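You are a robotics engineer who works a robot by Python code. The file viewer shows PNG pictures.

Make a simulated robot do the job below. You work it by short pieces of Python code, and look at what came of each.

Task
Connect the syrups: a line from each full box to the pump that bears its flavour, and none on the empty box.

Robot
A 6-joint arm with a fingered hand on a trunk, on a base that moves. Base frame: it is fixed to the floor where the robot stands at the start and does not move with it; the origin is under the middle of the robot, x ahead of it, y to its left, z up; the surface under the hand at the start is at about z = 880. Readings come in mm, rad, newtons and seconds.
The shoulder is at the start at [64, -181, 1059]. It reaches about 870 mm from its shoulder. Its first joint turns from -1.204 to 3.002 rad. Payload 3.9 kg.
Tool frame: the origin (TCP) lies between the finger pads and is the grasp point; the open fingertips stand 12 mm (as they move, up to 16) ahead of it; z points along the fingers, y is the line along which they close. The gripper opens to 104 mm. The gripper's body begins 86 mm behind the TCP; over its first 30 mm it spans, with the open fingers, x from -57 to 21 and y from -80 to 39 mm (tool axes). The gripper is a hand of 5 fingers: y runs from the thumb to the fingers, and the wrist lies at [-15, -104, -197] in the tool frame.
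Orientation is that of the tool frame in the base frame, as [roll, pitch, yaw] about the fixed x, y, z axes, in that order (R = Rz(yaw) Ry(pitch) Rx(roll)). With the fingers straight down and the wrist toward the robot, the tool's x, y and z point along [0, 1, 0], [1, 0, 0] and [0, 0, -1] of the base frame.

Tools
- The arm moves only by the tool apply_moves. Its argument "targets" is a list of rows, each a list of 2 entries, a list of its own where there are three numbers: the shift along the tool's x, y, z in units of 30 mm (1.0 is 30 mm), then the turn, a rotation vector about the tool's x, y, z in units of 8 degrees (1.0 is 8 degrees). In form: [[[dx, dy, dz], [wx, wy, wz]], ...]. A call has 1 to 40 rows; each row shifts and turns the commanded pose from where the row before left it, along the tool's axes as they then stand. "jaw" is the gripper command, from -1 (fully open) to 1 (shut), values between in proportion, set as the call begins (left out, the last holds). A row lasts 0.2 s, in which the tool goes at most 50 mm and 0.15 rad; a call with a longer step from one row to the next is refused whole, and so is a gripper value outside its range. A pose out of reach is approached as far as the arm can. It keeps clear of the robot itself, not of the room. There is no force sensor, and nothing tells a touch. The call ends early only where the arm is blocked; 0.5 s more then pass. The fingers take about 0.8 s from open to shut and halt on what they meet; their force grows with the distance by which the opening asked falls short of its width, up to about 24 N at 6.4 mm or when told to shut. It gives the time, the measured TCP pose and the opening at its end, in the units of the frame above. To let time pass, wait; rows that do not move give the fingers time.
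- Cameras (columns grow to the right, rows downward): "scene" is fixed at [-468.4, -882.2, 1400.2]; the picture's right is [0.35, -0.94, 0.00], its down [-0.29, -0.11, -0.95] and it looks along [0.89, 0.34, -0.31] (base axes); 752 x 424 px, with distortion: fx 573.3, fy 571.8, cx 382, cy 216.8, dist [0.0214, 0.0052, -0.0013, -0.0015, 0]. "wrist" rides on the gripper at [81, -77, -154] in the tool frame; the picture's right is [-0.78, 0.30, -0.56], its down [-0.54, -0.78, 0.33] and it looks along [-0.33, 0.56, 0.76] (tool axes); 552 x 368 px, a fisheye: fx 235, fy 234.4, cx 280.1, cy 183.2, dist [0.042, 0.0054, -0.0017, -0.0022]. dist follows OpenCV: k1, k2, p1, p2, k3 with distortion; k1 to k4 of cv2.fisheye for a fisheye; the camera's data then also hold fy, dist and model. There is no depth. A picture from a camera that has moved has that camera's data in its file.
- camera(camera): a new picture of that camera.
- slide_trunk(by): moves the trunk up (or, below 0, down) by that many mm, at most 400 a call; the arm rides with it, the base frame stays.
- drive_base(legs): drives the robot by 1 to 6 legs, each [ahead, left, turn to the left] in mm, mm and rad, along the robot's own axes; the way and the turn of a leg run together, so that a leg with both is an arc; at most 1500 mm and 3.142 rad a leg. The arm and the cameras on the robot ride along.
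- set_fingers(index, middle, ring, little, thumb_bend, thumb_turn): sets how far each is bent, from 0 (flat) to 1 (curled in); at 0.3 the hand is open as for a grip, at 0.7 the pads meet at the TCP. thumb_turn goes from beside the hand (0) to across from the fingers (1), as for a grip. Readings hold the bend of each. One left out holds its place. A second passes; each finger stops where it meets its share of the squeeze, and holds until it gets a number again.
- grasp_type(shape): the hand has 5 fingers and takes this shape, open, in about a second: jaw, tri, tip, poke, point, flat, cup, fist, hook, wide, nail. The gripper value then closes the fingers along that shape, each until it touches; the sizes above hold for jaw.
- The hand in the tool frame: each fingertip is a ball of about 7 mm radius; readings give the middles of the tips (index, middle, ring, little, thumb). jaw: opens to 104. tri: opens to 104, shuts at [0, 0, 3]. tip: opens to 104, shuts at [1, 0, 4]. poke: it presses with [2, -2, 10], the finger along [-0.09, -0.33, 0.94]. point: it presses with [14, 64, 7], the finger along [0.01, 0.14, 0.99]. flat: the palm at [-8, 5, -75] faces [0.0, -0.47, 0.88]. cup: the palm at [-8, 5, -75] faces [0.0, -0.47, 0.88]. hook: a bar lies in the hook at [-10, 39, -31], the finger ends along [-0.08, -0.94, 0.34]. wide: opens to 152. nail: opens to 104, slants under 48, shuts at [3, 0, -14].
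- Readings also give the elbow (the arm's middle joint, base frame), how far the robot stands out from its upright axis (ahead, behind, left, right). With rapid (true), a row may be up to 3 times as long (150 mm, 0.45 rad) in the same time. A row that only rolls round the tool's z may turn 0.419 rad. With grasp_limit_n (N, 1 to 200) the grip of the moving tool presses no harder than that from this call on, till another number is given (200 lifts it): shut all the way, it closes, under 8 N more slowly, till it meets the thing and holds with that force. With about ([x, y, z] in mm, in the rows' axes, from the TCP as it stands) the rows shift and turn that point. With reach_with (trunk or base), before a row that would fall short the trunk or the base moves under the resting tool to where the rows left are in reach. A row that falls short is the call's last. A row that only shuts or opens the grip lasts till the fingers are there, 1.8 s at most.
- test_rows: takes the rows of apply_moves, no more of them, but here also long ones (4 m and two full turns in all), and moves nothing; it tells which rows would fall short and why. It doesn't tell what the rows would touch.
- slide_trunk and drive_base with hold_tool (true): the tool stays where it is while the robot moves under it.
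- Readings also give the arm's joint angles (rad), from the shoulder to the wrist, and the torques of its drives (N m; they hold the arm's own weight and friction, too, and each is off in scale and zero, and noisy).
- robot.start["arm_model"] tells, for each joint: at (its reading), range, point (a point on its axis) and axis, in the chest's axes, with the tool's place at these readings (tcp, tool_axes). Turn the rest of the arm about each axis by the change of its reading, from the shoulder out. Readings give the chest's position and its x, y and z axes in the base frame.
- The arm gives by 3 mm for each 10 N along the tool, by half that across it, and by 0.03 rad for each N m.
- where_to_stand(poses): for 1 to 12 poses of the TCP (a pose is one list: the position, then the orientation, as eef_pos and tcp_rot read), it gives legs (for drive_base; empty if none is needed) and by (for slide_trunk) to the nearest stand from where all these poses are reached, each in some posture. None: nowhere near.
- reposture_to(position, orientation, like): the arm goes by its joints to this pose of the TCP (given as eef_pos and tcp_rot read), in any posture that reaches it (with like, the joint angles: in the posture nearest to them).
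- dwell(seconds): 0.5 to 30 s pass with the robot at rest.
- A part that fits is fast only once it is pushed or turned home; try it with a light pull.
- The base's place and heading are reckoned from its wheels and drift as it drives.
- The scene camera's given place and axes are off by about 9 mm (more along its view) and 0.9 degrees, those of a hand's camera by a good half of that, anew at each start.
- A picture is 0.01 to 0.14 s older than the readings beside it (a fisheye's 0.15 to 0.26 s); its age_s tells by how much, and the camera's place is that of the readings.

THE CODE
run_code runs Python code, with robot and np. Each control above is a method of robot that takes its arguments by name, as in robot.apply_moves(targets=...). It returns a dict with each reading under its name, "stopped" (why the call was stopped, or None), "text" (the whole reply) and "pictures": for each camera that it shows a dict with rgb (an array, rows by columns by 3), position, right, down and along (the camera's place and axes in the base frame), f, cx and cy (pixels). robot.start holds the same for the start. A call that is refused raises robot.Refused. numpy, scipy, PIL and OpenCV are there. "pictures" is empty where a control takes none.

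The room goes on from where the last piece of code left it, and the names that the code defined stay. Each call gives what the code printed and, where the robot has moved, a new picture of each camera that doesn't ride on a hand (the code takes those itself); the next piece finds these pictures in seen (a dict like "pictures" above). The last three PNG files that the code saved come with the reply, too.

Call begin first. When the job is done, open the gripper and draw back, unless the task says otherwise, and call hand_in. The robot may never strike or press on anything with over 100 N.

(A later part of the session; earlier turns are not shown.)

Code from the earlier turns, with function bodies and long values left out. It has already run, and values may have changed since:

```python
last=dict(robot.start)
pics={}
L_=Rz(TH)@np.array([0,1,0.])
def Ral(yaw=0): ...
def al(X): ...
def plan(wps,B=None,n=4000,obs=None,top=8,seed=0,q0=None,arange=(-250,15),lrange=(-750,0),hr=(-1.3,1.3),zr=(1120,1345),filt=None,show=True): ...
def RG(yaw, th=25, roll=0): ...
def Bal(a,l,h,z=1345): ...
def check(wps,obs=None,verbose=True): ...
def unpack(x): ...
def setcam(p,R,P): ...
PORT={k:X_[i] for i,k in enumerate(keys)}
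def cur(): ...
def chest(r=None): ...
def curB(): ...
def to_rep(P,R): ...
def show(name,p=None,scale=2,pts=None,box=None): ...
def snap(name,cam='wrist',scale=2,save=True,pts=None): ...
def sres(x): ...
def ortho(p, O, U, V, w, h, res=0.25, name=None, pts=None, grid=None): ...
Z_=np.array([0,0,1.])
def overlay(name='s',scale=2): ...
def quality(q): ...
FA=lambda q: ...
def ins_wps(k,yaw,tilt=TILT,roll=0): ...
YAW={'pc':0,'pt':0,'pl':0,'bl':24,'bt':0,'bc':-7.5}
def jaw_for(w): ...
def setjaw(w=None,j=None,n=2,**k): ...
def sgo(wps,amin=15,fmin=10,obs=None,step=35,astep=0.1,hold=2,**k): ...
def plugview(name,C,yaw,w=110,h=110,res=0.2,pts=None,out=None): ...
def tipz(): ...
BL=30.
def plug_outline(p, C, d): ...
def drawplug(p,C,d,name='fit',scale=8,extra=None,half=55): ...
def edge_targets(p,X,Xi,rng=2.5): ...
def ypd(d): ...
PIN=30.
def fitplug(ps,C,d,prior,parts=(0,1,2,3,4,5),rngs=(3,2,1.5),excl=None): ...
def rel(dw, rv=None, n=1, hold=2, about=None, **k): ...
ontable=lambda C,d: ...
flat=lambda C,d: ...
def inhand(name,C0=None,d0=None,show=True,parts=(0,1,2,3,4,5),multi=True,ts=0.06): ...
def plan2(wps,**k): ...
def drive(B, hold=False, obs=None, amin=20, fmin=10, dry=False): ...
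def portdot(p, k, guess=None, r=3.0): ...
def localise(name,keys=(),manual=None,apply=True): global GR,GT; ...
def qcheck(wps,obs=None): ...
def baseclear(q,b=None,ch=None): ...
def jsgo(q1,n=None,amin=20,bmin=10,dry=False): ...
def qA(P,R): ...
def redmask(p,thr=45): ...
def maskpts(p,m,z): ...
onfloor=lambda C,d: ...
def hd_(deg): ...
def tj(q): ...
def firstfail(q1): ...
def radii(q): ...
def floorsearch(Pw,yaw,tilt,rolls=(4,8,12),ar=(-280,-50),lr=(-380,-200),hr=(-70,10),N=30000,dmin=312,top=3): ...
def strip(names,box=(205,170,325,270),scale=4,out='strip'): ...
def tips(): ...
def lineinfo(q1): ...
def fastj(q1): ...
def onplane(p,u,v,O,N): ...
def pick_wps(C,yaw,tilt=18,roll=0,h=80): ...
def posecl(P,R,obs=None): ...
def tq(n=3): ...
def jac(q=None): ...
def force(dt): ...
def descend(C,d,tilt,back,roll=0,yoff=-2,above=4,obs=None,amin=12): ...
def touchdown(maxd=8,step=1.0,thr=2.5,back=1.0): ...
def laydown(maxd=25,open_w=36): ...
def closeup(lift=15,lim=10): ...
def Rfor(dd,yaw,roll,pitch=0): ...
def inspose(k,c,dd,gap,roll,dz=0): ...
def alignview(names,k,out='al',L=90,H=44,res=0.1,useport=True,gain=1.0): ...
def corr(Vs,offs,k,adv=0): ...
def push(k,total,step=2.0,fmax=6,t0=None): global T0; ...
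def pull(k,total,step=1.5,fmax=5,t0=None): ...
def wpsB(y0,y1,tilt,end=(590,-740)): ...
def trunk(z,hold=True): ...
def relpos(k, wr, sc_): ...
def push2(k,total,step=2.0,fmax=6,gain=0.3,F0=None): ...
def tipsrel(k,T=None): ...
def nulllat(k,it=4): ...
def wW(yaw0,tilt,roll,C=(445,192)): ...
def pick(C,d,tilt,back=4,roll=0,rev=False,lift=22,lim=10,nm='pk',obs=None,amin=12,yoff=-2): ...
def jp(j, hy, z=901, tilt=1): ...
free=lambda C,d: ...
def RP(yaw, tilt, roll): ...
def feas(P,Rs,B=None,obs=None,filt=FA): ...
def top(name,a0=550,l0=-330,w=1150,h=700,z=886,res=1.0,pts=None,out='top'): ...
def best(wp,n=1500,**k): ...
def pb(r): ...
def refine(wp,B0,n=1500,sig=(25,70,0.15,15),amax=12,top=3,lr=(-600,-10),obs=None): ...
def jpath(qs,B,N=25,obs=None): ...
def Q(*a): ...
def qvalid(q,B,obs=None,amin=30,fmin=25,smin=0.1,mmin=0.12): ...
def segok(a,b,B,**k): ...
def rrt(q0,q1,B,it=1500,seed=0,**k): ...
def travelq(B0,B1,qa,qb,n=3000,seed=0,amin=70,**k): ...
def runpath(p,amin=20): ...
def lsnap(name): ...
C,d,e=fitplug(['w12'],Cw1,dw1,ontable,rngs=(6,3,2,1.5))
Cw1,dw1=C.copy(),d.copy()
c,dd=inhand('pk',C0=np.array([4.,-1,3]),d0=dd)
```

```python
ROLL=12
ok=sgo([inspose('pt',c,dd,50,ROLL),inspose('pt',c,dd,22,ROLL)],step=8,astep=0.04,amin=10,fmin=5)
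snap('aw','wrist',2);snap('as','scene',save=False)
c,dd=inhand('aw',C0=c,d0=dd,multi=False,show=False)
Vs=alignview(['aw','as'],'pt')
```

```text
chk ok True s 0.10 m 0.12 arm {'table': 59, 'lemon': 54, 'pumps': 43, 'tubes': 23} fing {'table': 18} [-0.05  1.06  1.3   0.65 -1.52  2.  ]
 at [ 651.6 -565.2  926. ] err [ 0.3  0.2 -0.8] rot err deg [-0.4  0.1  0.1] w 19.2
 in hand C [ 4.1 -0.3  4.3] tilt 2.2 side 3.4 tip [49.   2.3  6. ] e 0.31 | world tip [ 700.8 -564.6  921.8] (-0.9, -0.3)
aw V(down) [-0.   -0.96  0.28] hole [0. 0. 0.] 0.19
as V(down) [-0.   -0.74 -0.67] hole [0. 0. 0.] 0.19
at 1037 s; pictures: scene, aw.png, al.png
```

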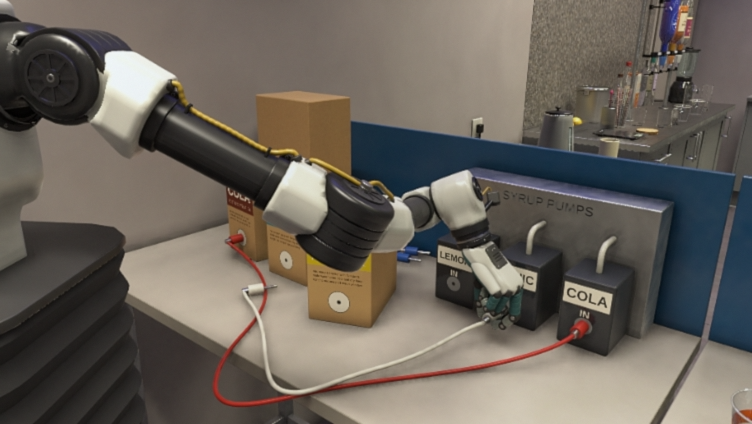

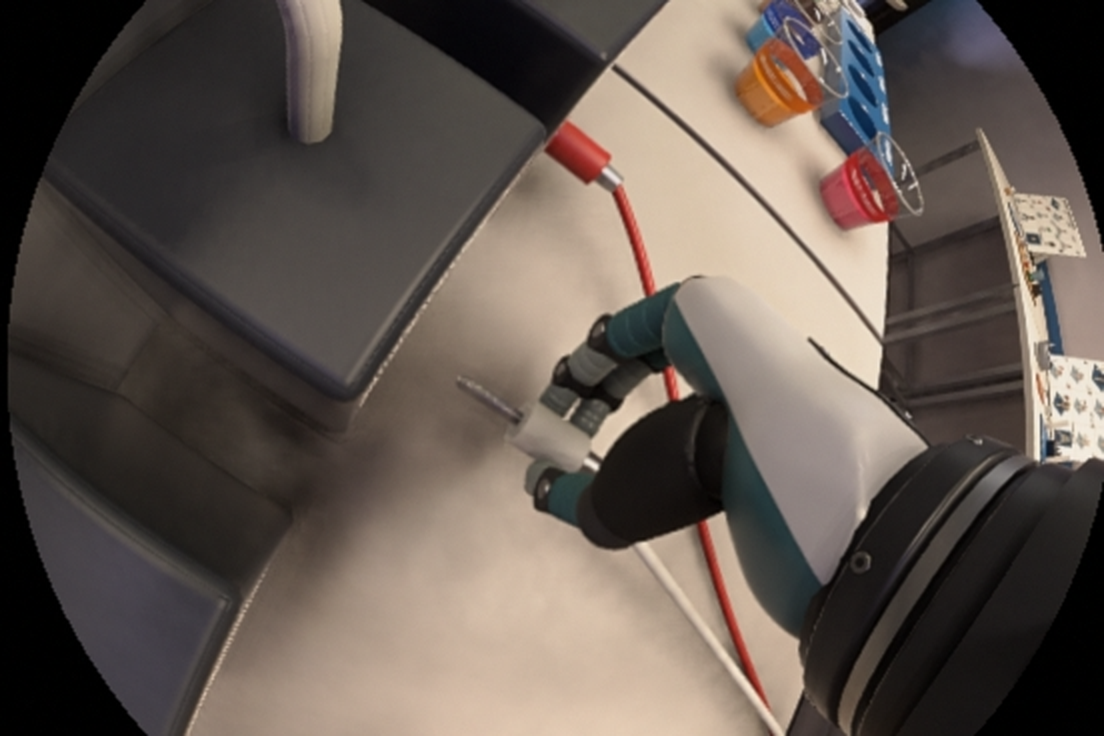

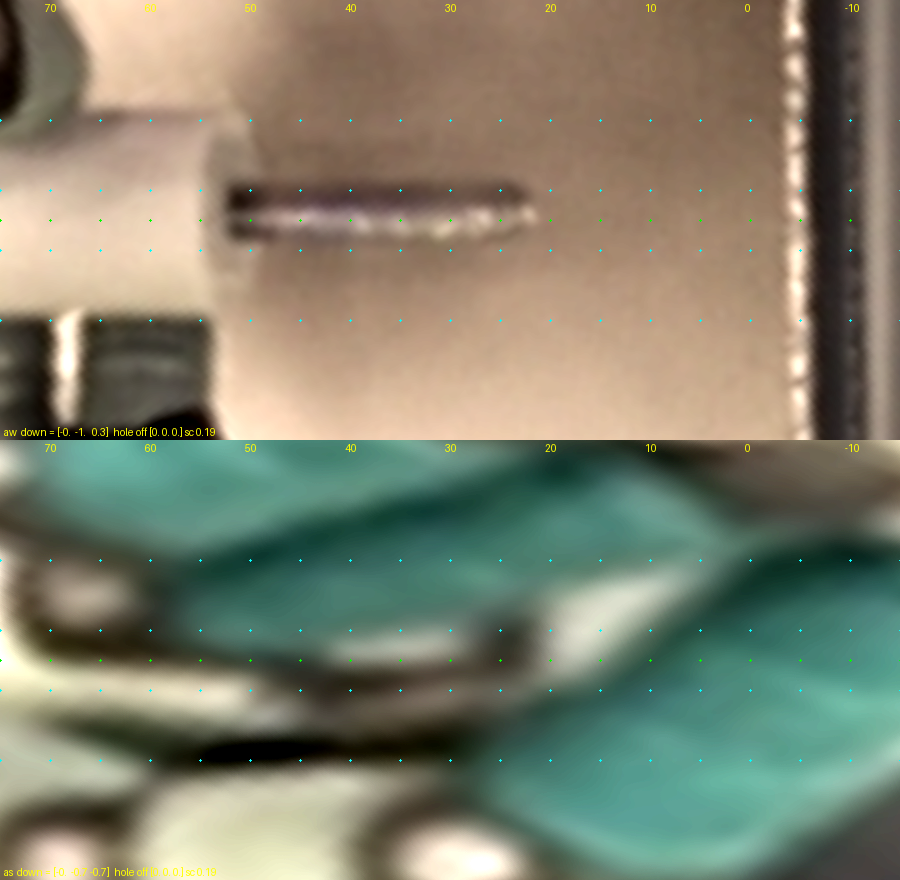

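```python
c=np.array([4.8,-0.6,2.0])
ok=sgo([inspose('pt',c,dd,85,4)],step=8,astep=0.04,amin=10,fmin=5)
snap('bw','wrist',2)
Vs=alignview(['bw'],'pt',L=130,res=0.12)
```

```text
IK FAIL at [ 588.9 -565.3  929. ] [-0.64  1.42  0.    1.69  0.88 -1.36  2.49]
 chk ok False s 0.06 m 0.48 arm {'pumps': 52, 'tubes': 22} fing {'table': 27} [-0.51  1.32  1.62  0.83 -1.41  2.37]
NOT MOVED
bw V(down) [-0.   -0.96  0.28] hole [0. 0. 0.] 0.19
at 1037 s; pictures: bw.png, al.png
```

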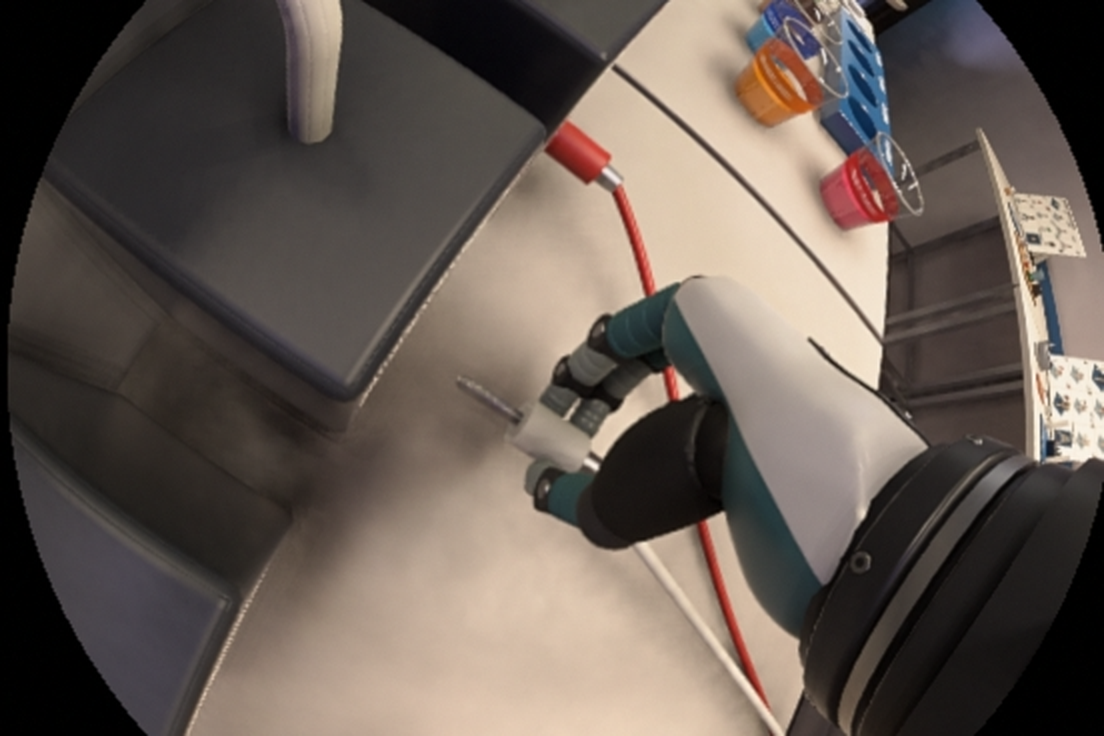

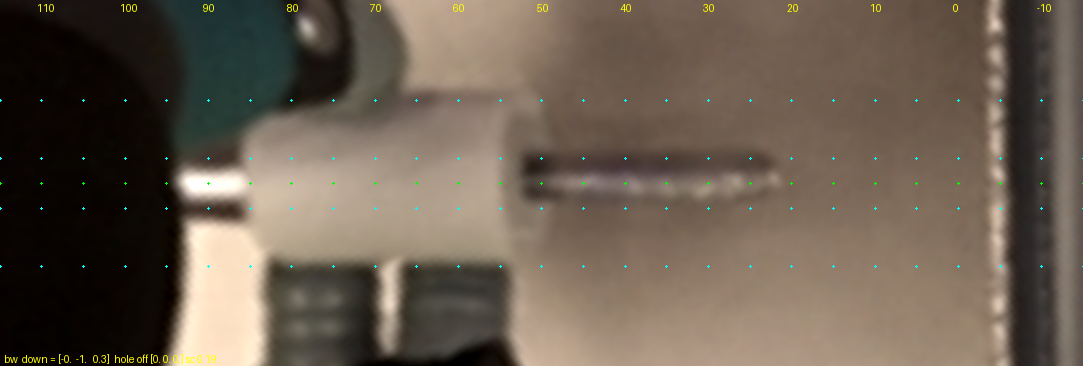

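```python
tipT=c+dd*(BL/2+PIN)
def tippose(k,gap,yaw,pitch,roll,dz=0,dl=0):
    R=Rfor(dd,YAW[k]+yaw,roll,pitch);n=Ral(YAW[k])
    return PORT[k]-n[:,0]*gap+n[:,1]*dl+[0,0,dz]-R@tipT,R
ok=sgo([tippose('pt',42,0,22,10,dz=12)],step=8,astep=0.04,amin=10,fmin=5)
snap('bw','wrist',2)
u,X,sc=portdot('bw','pt');print(al(X-PORT['pt']),sc)
ortho('bw',PORT['pt'],-L_,-Z_,120,120,0.15,name='top',grid=10,pts=X);
```

```text
IK FAIL at [ 639.7 -565.4  923.2] [-0.63  1.34  0.    1.6   0.67 -1.11  2.61]
 chk ok False s 0.05 m 0.48 arm {'pumps': 52, 'tubes': 22} fing {'table': 21} [-0.58  1.34  1.57  0.74 -1.14  2.52]
NOT MOVED
[  0.  -20.6  25.2] 0.18586182594299316
at 1037 s; pictures: bw.png, top.png
```

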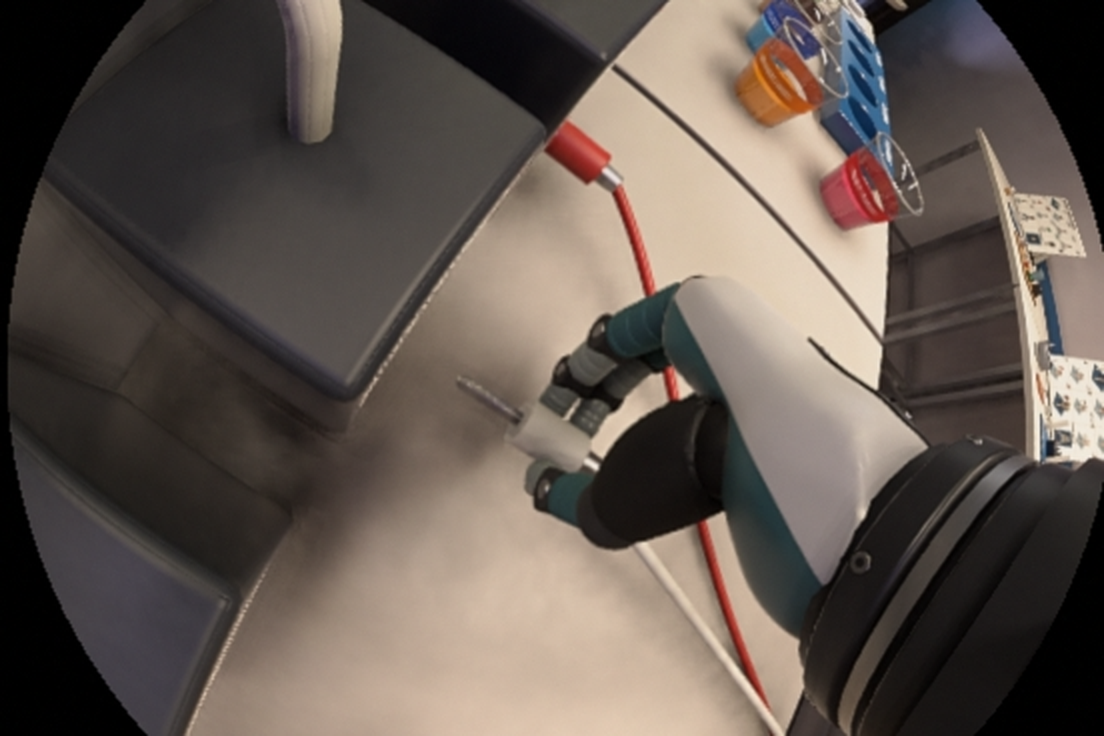

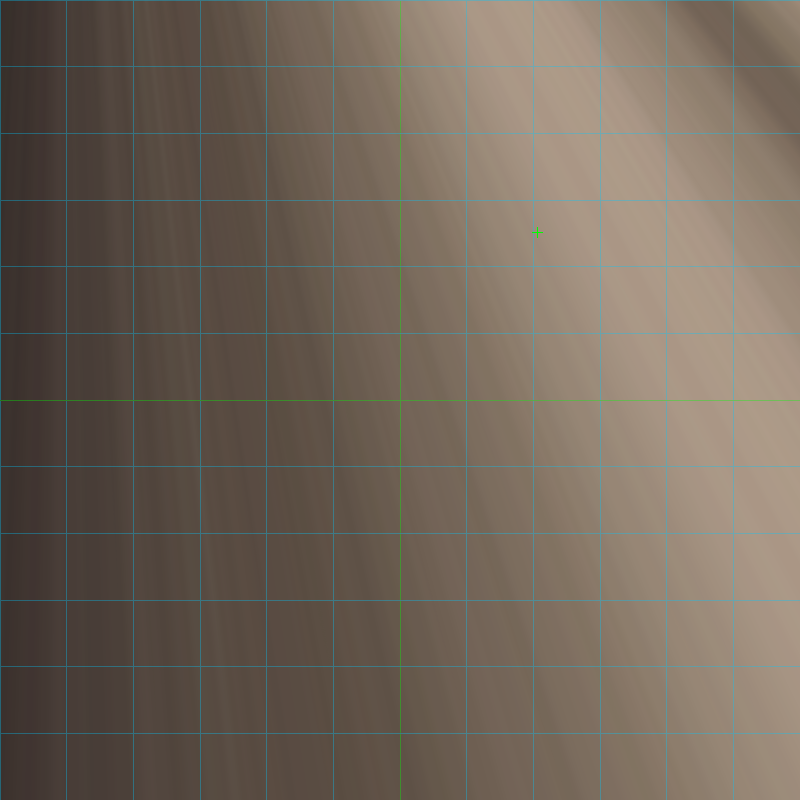

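```python
wp=[cur(),tippose('pt',42,0,20,12,dz=12),tippose('pt',22,0,0,12),tippose('pt',25,-30,0,12),tippose('pt',22,0,0,12),tippose('pt',-22,0,0,12)]
for B0 in (Bal(10,-200,0.15),Bal(10,-300,0.25),Bal(10,-350,0.1)):
    r=refine(wp,B0,n=500,top=2);print()
```

```text
a,l [  12.  -322.2] h -0.02 z 1344 | sc 0.86 s 0.14 m 0.25 cl 49 [ 0.69  0.23  0.95 -0.26 -1.67  1.68] [ 0.92  0.23  0.54 -0.3  -1.47  1.69]
a,l [  12.  -316.2] h -0.00 z 1345 | sc 0.85 s 0.15 m 0.25 cl 48 [ 0.67  0.26  0.97 -0.24 -1.67  1.68] [ 0.9   0.25  0.57 -0.28 -1.48  1.68]

a,l [  12.  -288.9] h 0.01 z 1345 | sc 0.83 s 0.16 m 0.24 cl 44 [ 0.64  0.34  1.   -0.18 -1.67  1.67] [ 0.87  0.32  0.6  -0.23 -1.47  1.65]
a,l [  12.  -280.6] h -0.02 z 1337 | sc 0.83 s 0.14 m 0.25 cl 41 [ 0.68  0.32  0.97 -0.2  -1.66  1.64] [ 0.91  0.3   0.55 -0.25 -1.46  1.63]

a,l [  12.  -285.6] h 0.00 z 1344 | sc 0.85 s 0.15 m 0.25 cl 43 [ 0.65  0.33  0.98 -0.18 -1.66  1.66] [ 0.89  0.31  0.58 -0.24 -1.46  1.65]
a,l [  12. -353.] h -0.02 z 1345 | sc 0.85 s 0.14 m 0.26 cl 55 [ 0.71  0.18  0.94 -0.31 -1.68  1.71] [ 0.93  0.18  0.52 -0.33 -1.48  1.73]
at 1037 s; pictures: none, as the robot has not moved
```

```python
ok=sgo([tippose('pt',42,0,0,12)],step=8,astep=0.04,amin=10,fmin=5)
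b=al([*curB()[:2],0])
for B in (Bal(b[0],b[1],0.12),Bal(10,-250,0.05),Bal(11,-320,0.0)):
    if ok: ok=drive(B,hold=True)
if ok: ok=sgo([tippose('pt',45,0,20,12,dz=12)],step=8,astep=0.04,amin=10,fmin=5)
snap('bw','wrist',2)
u,X,sc=portdot('bw','pt');print(al(X-PORT['pt']),sc)
ortho('bw',PORT['pt'],-L_,-Z_,120,120,0.15,name='top',grid=10,pts=X);
```

```text
chk ok True s 0.12 m 0.48 arm {'pumps': 52, 'tubes': 22} fing {'table': 27} [-0.27  1.2   1.45  0.82 -1.43  2.14]
 at [ 631.9 -565.7  929.6] err [-0.  -0.1  0.8] rot err deg [-0.  -0.1 -0.3] w 19.2
 drive chk s 0.12 m 0.36 {'tubes': 47} {'table': 35} tcp end [ 628.  -564.7  935. ] [ 0.32  0.74  1.22  0.25 -1.65  1.73]
 base [   9.7 -181.4] 0.113 tcp [ 630.2 -569.8  929.6] stop None w 19.8
 drive chk s 0.25 m 0.26 {'tubes': 49} {'table': 35} tcp end [ 625.8 -571.6  934.6] [ 0.46  0.5   1.22  0.   -1.73  1.69]
 base [   5.6 -250.7] 0.047 tcp [ 629.2 -571.7  927.5] stop None w 18.0
 drive chk s 0.31 m 0.21 {'tubes': 52} {'table': 33} tcp end [ 621.  -574.5  932.6] [ 0.54  0.29  1.2  -0.2  -1.77  1.69]
 base [  17.1 -323.1] -0.001 tcp [ 629.1 -573.9  928.5] stop None w 19.1
 chk ok True s 0.35 m 0.24 arm {'table': 53, 'tubes': 44} fing {'table': 22} [ 0.3   0.27  1.47 -0.29 -1.52  1.87]
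 at [ 630.7 -565.8  925.1] err [-0.6 -0.2  1.4] rot err deg [ 0.3  0.2 -0.1] w 19.1
[-0.  -9.8  3.4] 0.6466380953788757
at 1050 s; pictures: scene, bw.png, top.png
```

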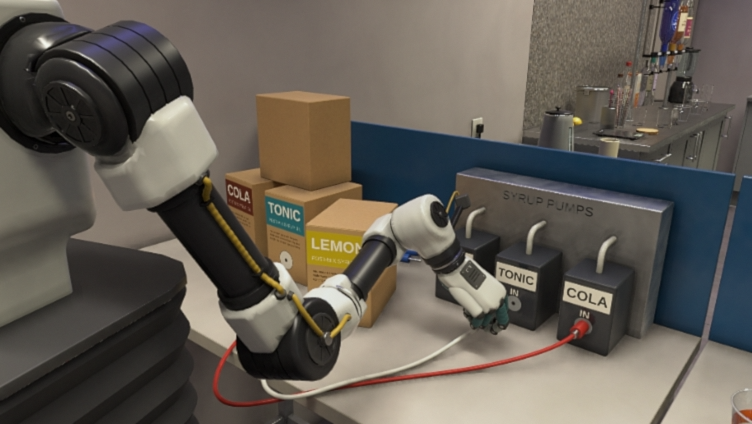

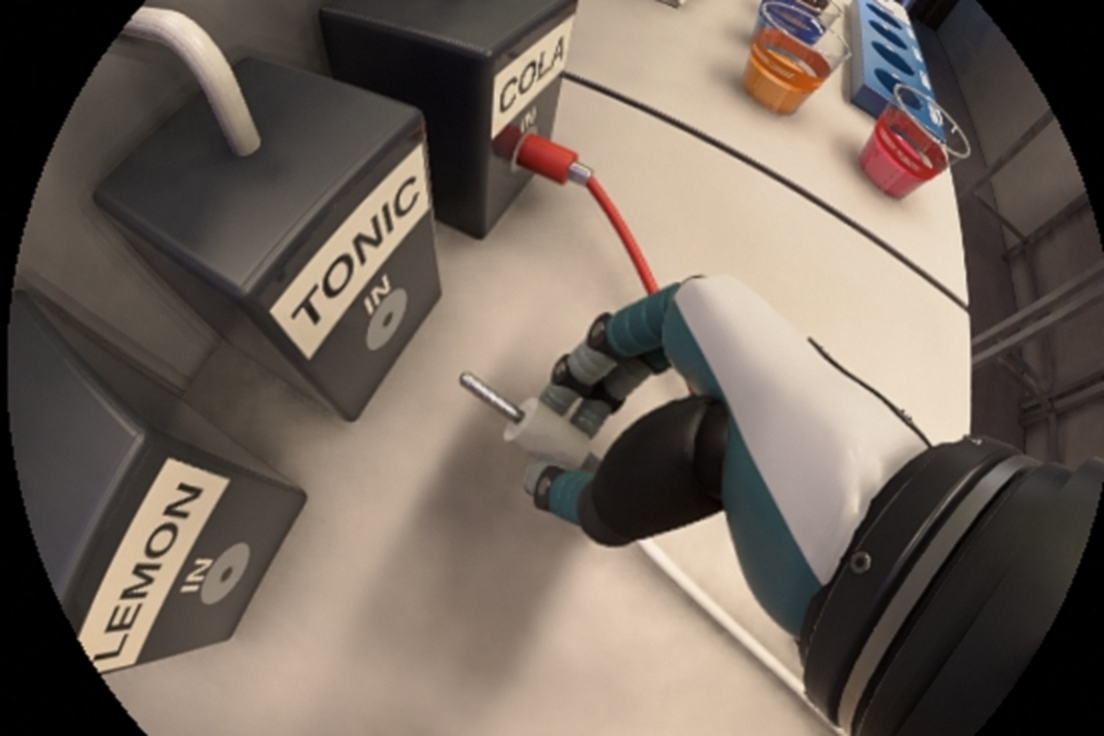

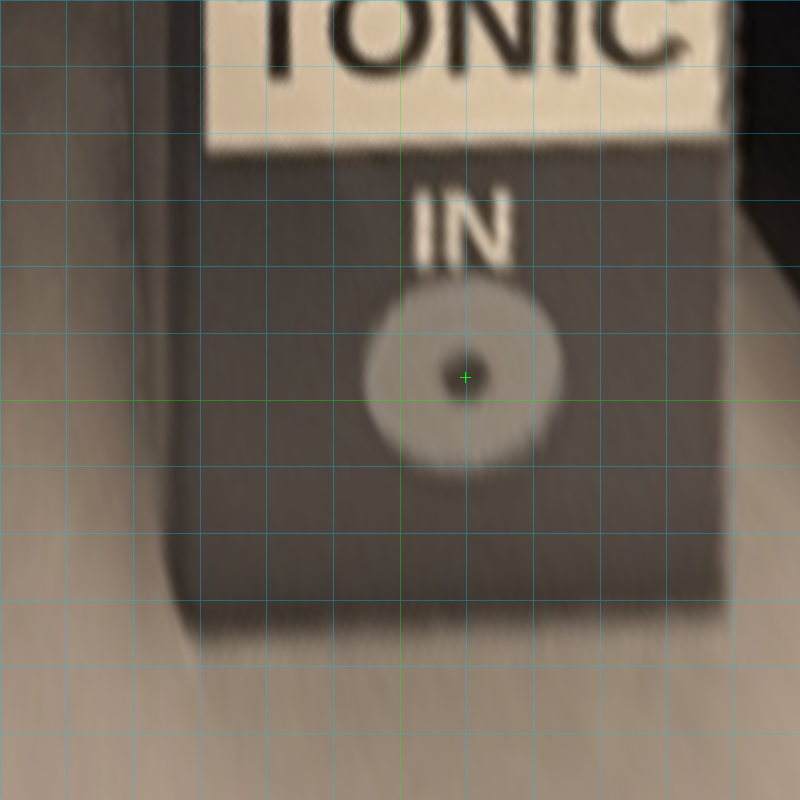

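```python
localise('bw',keys=('pt','pl'),manual={'rBj':(589,177)})
c,dd=inhand('bw',C0=c,d0=dd,multi=False)
tipT=c+dd*(BL/2+PIN)
ok=sgo([tippose('pt',25,-12,8,10,dz=4),tippose('pt',16,-35,0,8)],step=8,astep=0.05,amin=10,fmin=5)
snap('as','scene',save=False);snap('cw','wrist',save=False)
P,R=cur();tw=R@tipT+P;print('tip',al(tw-PORT['pt']))
p=pics['as'];u,X,sc=portdot(p,'pt');print(al(X-PORT['pt']),sc)
los=tw-p['position'];los/=np.linalg.norm(los);U=np.cross(los,Z_);U/=np.linalg.norm(U);V=np.cross(los,U)
ortho(p,tw,U,V,100,70,0.1,name='top',grid=10,pts=np.array([tw,PORT['pt'],R@c+P]));print(al(U),al(V))
```

```text
pt sc 0.65 off [-0.  -9.8  3.4]
   pl sc 0.63 off [ -0.  -10.3   0.8]
 localise base shift [ 1.4 17.8 -1. ] yaw -0.59 tcp shift [-1.1 11.5 -1. ] res px [[-0.1, 0.1], [0.1, -0.1], [0.3, 0.3]]
 in hand C [5.  1.2 6.8] tilt 1.5 side 3.9 tip [49.9  4.2  8. ] e 0.39 | world tip [ 679.1 -555.   936.3] (-1.5, 20.4)
 chk ok True s 0.07 m 0.25 arm {'table': 54, 'lemon': 36, 'pumps': 22, 'tubes': 1, 'plate': 27} fing {'table': 23, 'pumps': 29} [ 1.03  0.19  0.34 -0.31 -1.68  2.28]
NOT MOVED
tip [-44.6   9.3   9.1]
[-0. -0.  0.] 0.4660196602344513
[ 0.5 -0.9  0. ] [-0.4 -0.2 -0.9]
at 1050 s; pictures: fit.png, top.png
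```

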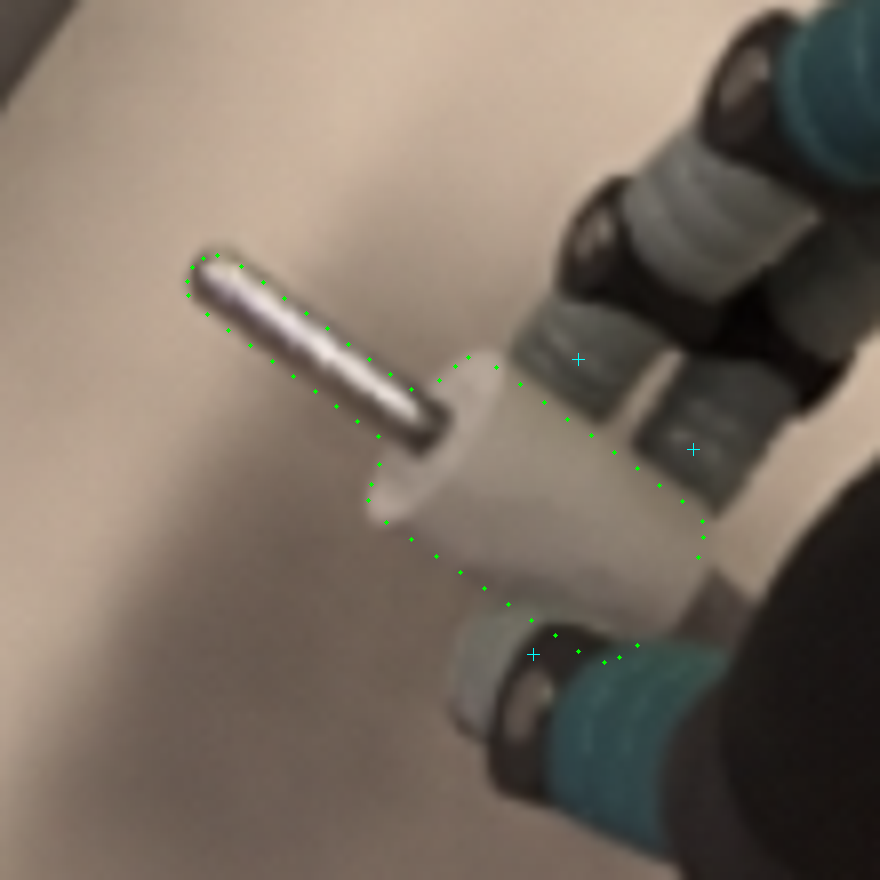

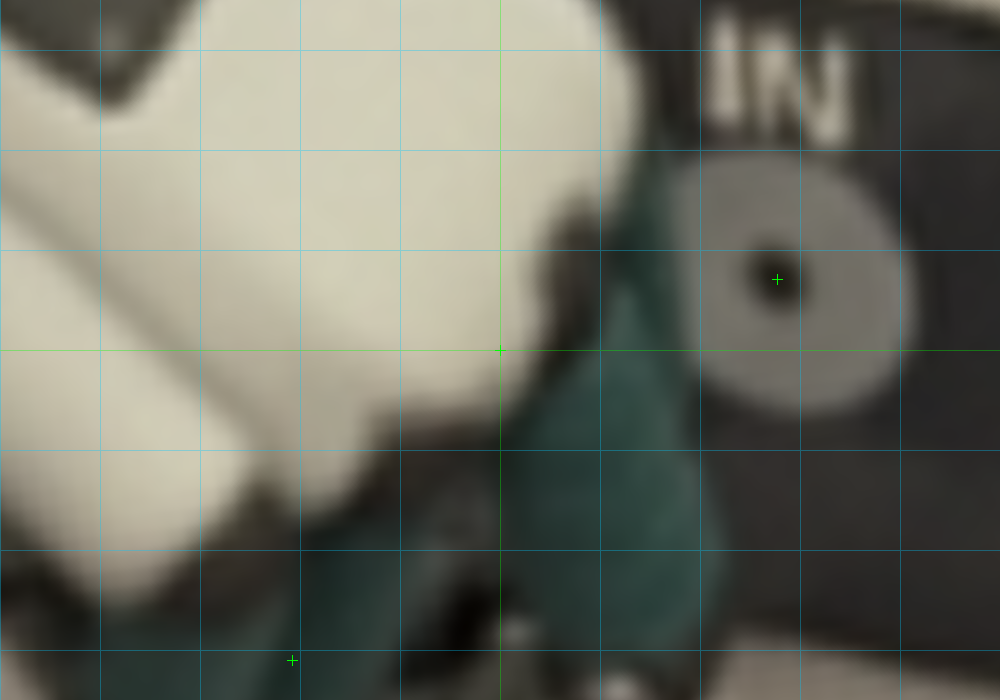

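```python
def sceneview(k,c,dd,nm='as',W=110,H=70,out='top'):
    P,R=cur();tw=R@(c+dd*(BL/2+PIN))+P;print('tip',al(tw-PORT[k]))
    p=pics[nm];los=tw-p['position'];los/=np.linalg.norm(los);U=np.cross(los,Z_);U/=np.linalg.norm(U);V=np.cross(los,U)
    ortho(p,tw,U,V,W,H,0.1,name=out,grid=10,pts=np.array([tw,PORT[k],R@(c+dd*BL/2)+P]));print('U',np.array2string(al(U),precision=2),'V',np.array2string(al(V),precision=2));return U,V
ok=sgo([tippose('pt',42,-12,6,8,dz=4),tippose('pt',40,-35,0,5)],step=8,astep=0.05,amin=10,fmin=5)
snap('as','scene',save=False);snap('cw','wrist',save=False)
c,dd=inhand('cw',C0=c,d0=dd,multi=False)
U,V=sceneview('pt',c,dd)
```

```text
chk ok True s 0.17 m 0.16 arm {'table': 54, 'lemon': 29, 'pumps': 44, 'tubes': 8, 'plate': 46} fing {'table': 23} [ 0.88  0.18  0.61 -0.33 -1.84  2.26]
NOT MOVED
 in hand C [5.5 0.5 5.5] tilt 0.6 side 1.8 tip [50.5  1.9  6. ] e 0.39 | world tip [ 678.6 -553.1  938.8] (0.5, 21.6)
tip [-45.1  11.2  11.5]
U [ 0.46 -0.89  0.  ] V [-0.39 -0.2  -0.9 ]
at 1050 s; pictures: fit.png, top.png
```

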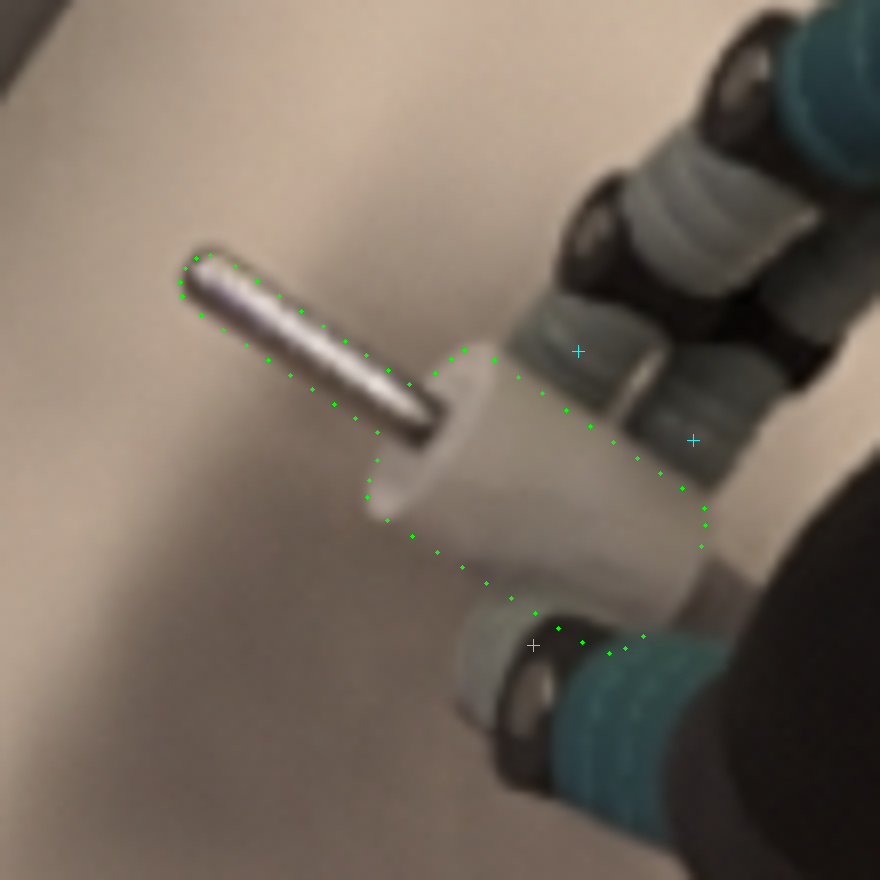

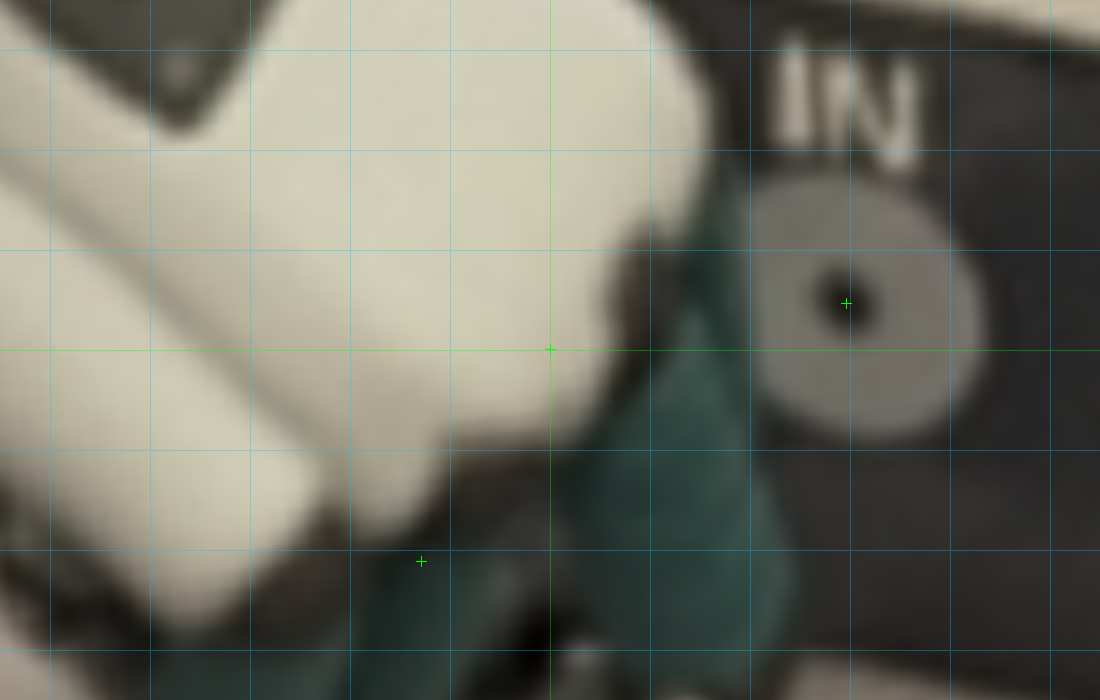

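```python
tipT=c+dd*(BL/2+PIN)
ok=sgo([tippose('pt',50,-12,6,8,dz=4),tippose('pt',52,-35,0,8,dz=0)],step=8,astep=0.05,amin=10,fmin=5)
robot.dwell(seconds=0.5)
snap('as','scene',save=False);snap('cw','wrist',save=False)
c,dd=inhand('cw',C0=c,d0=dd,multi=False)
U,V=sceneview('pt',c,dd)
```

```text
chk ok True s 0.22 m 0.09 arm {'table': 54, 'lemon': 36, 'pumps': 57, 'tubes': 20} fing {'table': 23} [ 0.8   0.2   0.78 -0.26 -1.92  2.26]
 at [ 630.8 -535.8  931.9] err [ 0.8 -0.1 -0.8] rot err deg [-0.2 -0.1 -0.1] w 17.9
 in hand C [4.6 0.1 2.1] tilt -1.1 side 2.7 tip [49.6  2.2  1.2] e 0.11 | world tip [ 671.2 -564.8  931.4] (-36.2, 1.9)
tip [-52.5  -0.5   4.1]
U [ 0.45 -0.89  0.  ] V [-0.4 -0.2 -0.9]
at 1055 s; pictures: scene, fit.png, top.png
```

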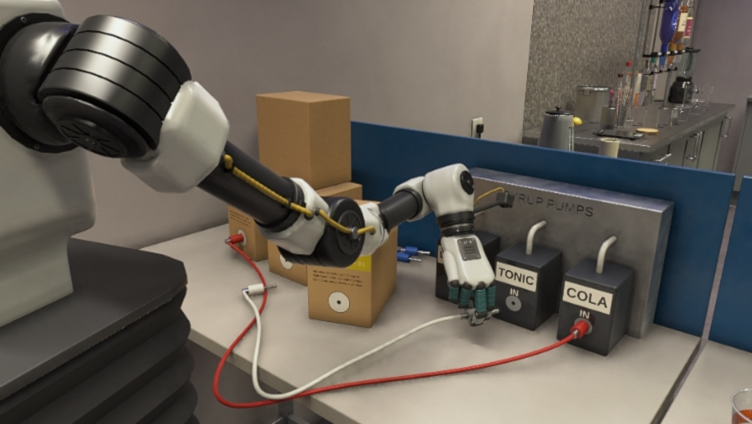

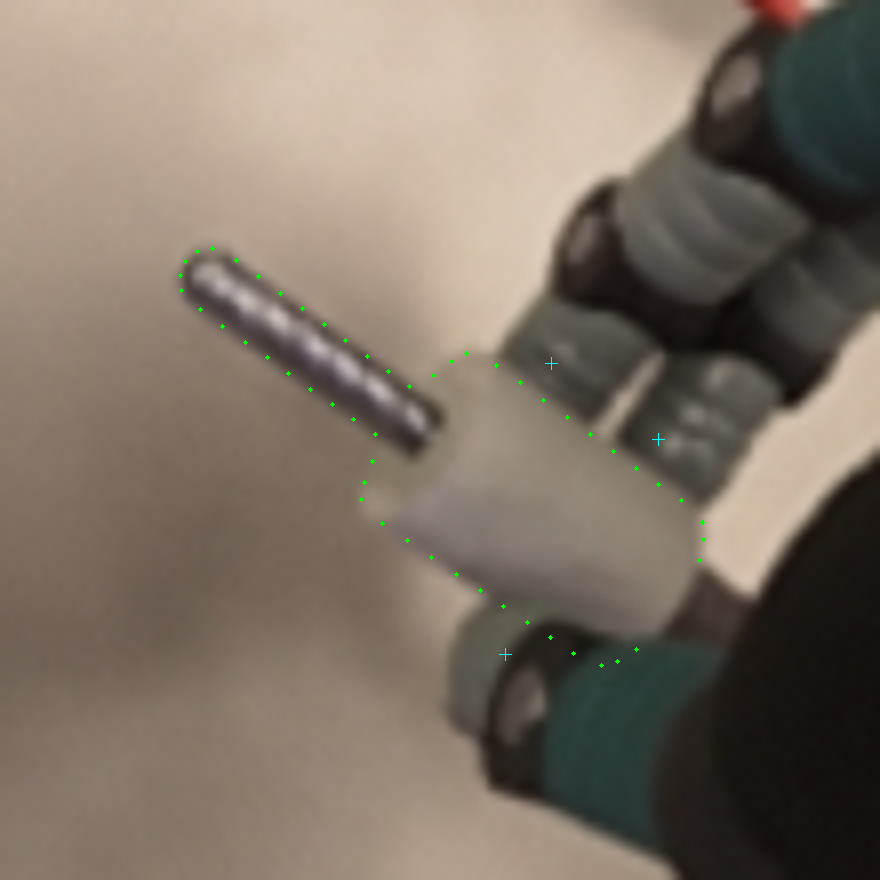

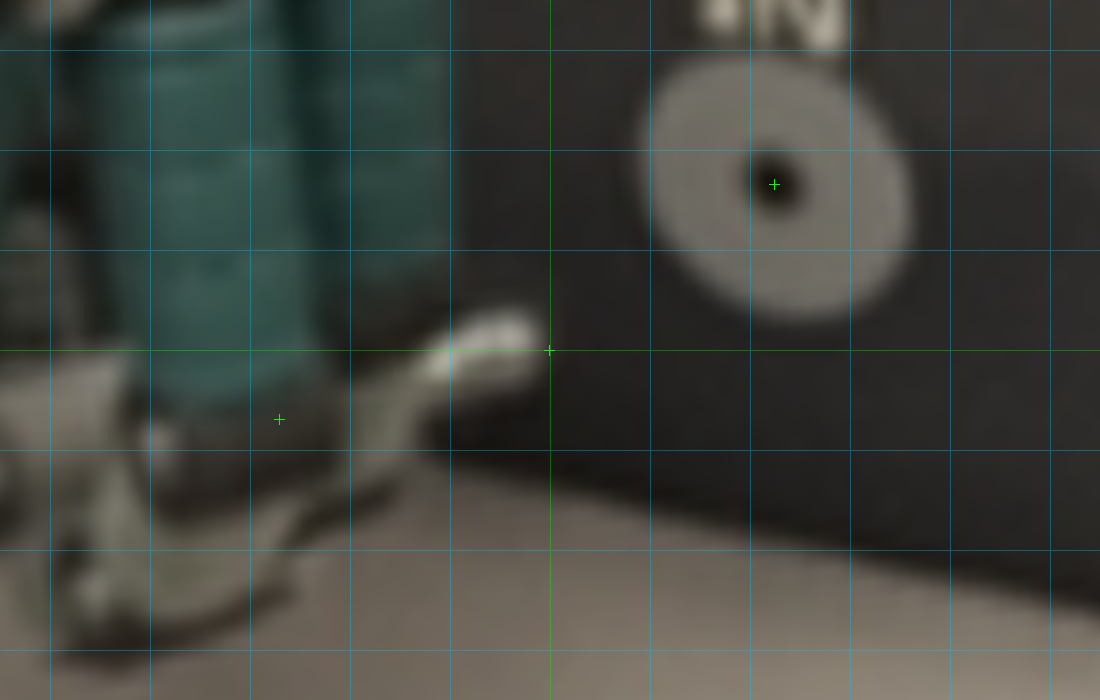

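```python
c=c+[0,-0.3,-0.8];tipT=c+dd*(BL/2+PIN);ROLL=12
ok=sgo([tippose('pt',78,0,0,ROLL)],step=8,astep=0.05,amin=10,fmin=5)
robot.dwell(seconds=0.5)
snap('bw','wrist',save=False)
c2,dd2=inhand('bw',C0=c,d0=dd,multi=False,show=False)
Vs=alignview(['bw'],'pt',L=135,res=0.11)
Vs=alignview(['bw'],'pt',L=135,res=0.11,useport=False,out='al2')
```

```text
chk ok True s 0.23 m 0.08 arm {'lemon': 35, 'pumps': 57, 'tubes': 19} fing {'table': 28} [ 0.46  0.3   1.32 -0.17 -1.86  1.65]
 at [ 595.9 -565.2  926.8] err [-0.2 -0.2 -1.7] rot err deg [-0.1 -0.2  0.2] w 17.9
 in hand C [ 5.6 -0.3  6.5] tilt -1.2 side 5.3 tip [50.4  3.8  5.5] e 0.37 | world tip [ 646.4 -565.1  920.3] (-2.3, -0.2)
bw V(down) [-0.   -0.96  0.29] hole [0.  4.  9.3] 0.59
bw V(down) [-0.   -0.95  0.3 ] hole [0. 0. 0.] 1
at 1059 s; pictures: scene, al.png, al2.png
```

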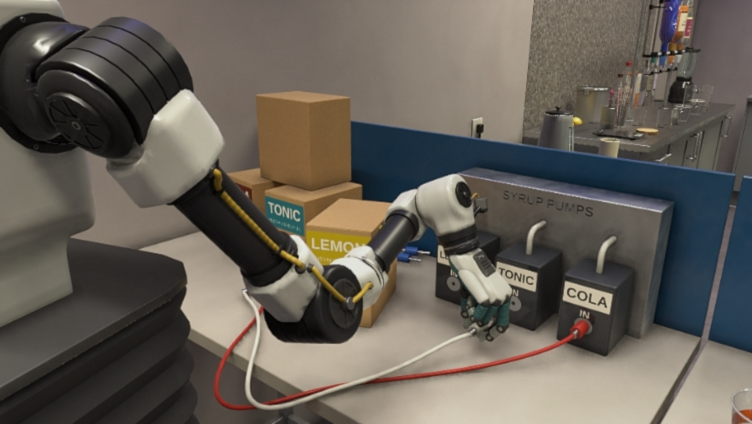

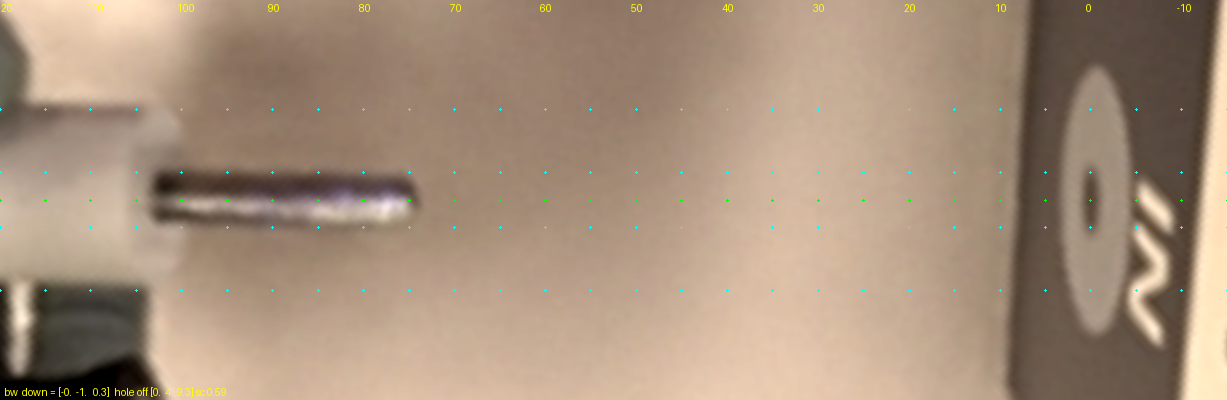

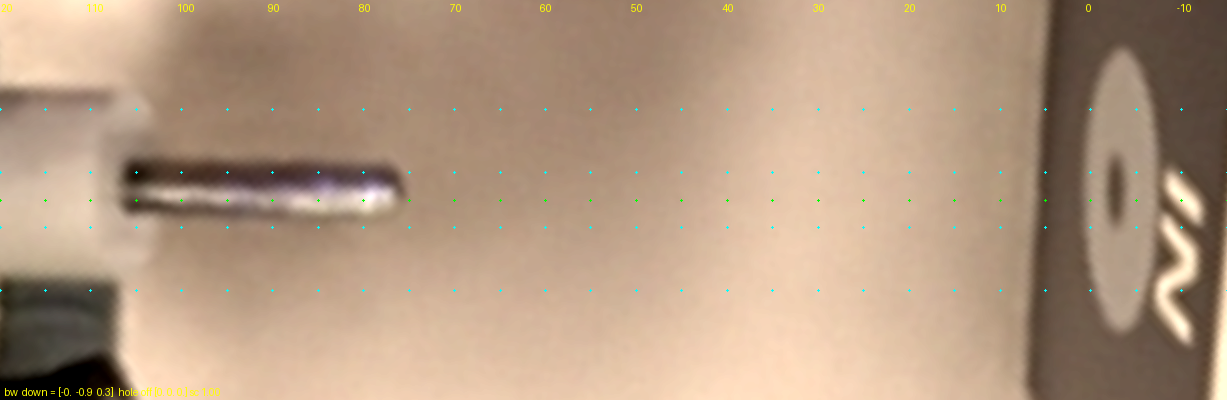

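```python
n=Ral(0)[:,0]
rel(n*70+[0,0,0.5],n=9)
P,R=cur();print('tip',al(R@tipT+P-PORT['pt']))
snap('aw','wrist',save=False);Vs=alignview(['aw'],'pt',useport=False)
push('pt',22,step=2.0,fmax=5)
```

```text
tip [-8.2  0.6  0.6]
aw V(down) [-0.   -0.96  0.28] hole [0. 0. 0.] 1
  push 2.0 F(axial,left,up) [-0.  -0.4 -0.6] tcp-port [-56.4  -2.1   0.5] w 17.9
  push 4.0 F(axial,left,up) [-0.1  0.3  0.3] tcp-port [-54.4  -1.8   0.1] w 18.0
  push 6.0 F(axial,left,up) [-0.  -0.2 -0.6] tcp-port [-52.7  -0.9   1.8] w 19.0
  push 8.0 F(axial,left,up) [ 0.2 -0.1 -0.5] tcp-port [-50.5  -2.    1.4] w 18.8
  push 10.0 F(axial,left,up) [-0.4 -0.4 -1.1] tcp-port [-47.1  -1.7   1.3] w 18.8
  push 12.0 F(axial,left,up) [ 0.4 -1.1 -1.7] tcp-port [-45.6  -1.2   0.7] w 18.8
  push 14.0 F(axial,left,up) [ 0.1 -1.1 -1.9] tcp-port [-43.1  -1.9  -0.4] w 18.8
  push 16.0 F(axial,left,up) [ 0.1 -1.3 -1.7] tcp-port [-41.7  -1.   -0.1] w 18.8
  push 18.0 F(axial,left,up) [-0.2 -1.5 -2.2] tcp-port [-40.2  -2.   -0.1] w 18.7
  push 20.0 F(axial,left,up) [-0.3 -1.6 -2.2] tcp-port [-38.1  -1.1   0.4] w 18.7
  push 22.0 F(axial,left,up) [-2.6 -1.7 -2.5] tcp-port [-37.7  -2.   -0.6] w 20.4
at 1074 s; pictures: scene, al.png
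```

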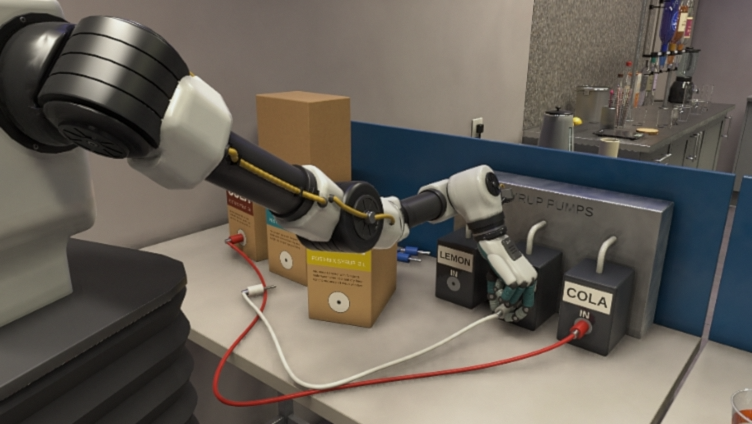

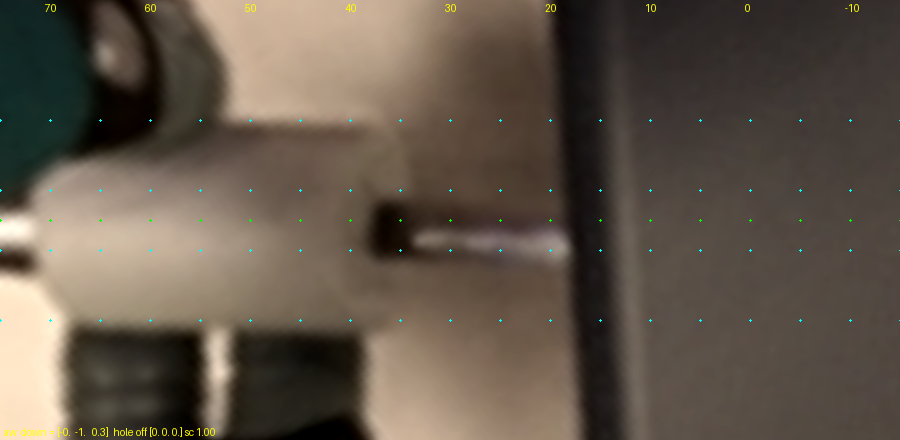

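```python
F=nulllat('pt')
push2('pt',12,step=1.5,fmax=5.5,F0=F)
snap('aw','wrist',2);tips()
```

```text
F [-2.6 -1.7 -2.1]
   F [-2.7 -1.6 -1.9]
   F [-2.9 -1.1 -1.3]
   F [-3.3 -0.5 -0.7]
  push 1.5 F [-4.4 -0.8 -0.8] tcp-port [-37.3  -3.6  -2.5] w 19.8
  push 3.0 F [-5.1 -0.7 -1.3] tcp-port [-35.9  -2.7  -1.4] w 18.7
  push 4.5 F [-5.7 -0.7 -1.4] tcp-port [-35.5  -2.9  -1.7] w 18.9
 w 18.9 [7.8, 16.3, 4.3] [-9.2, 15.3, 3.2] [0.1, -15.7, 2.3]
at 1083 s; pictures: scene, aw.png
```

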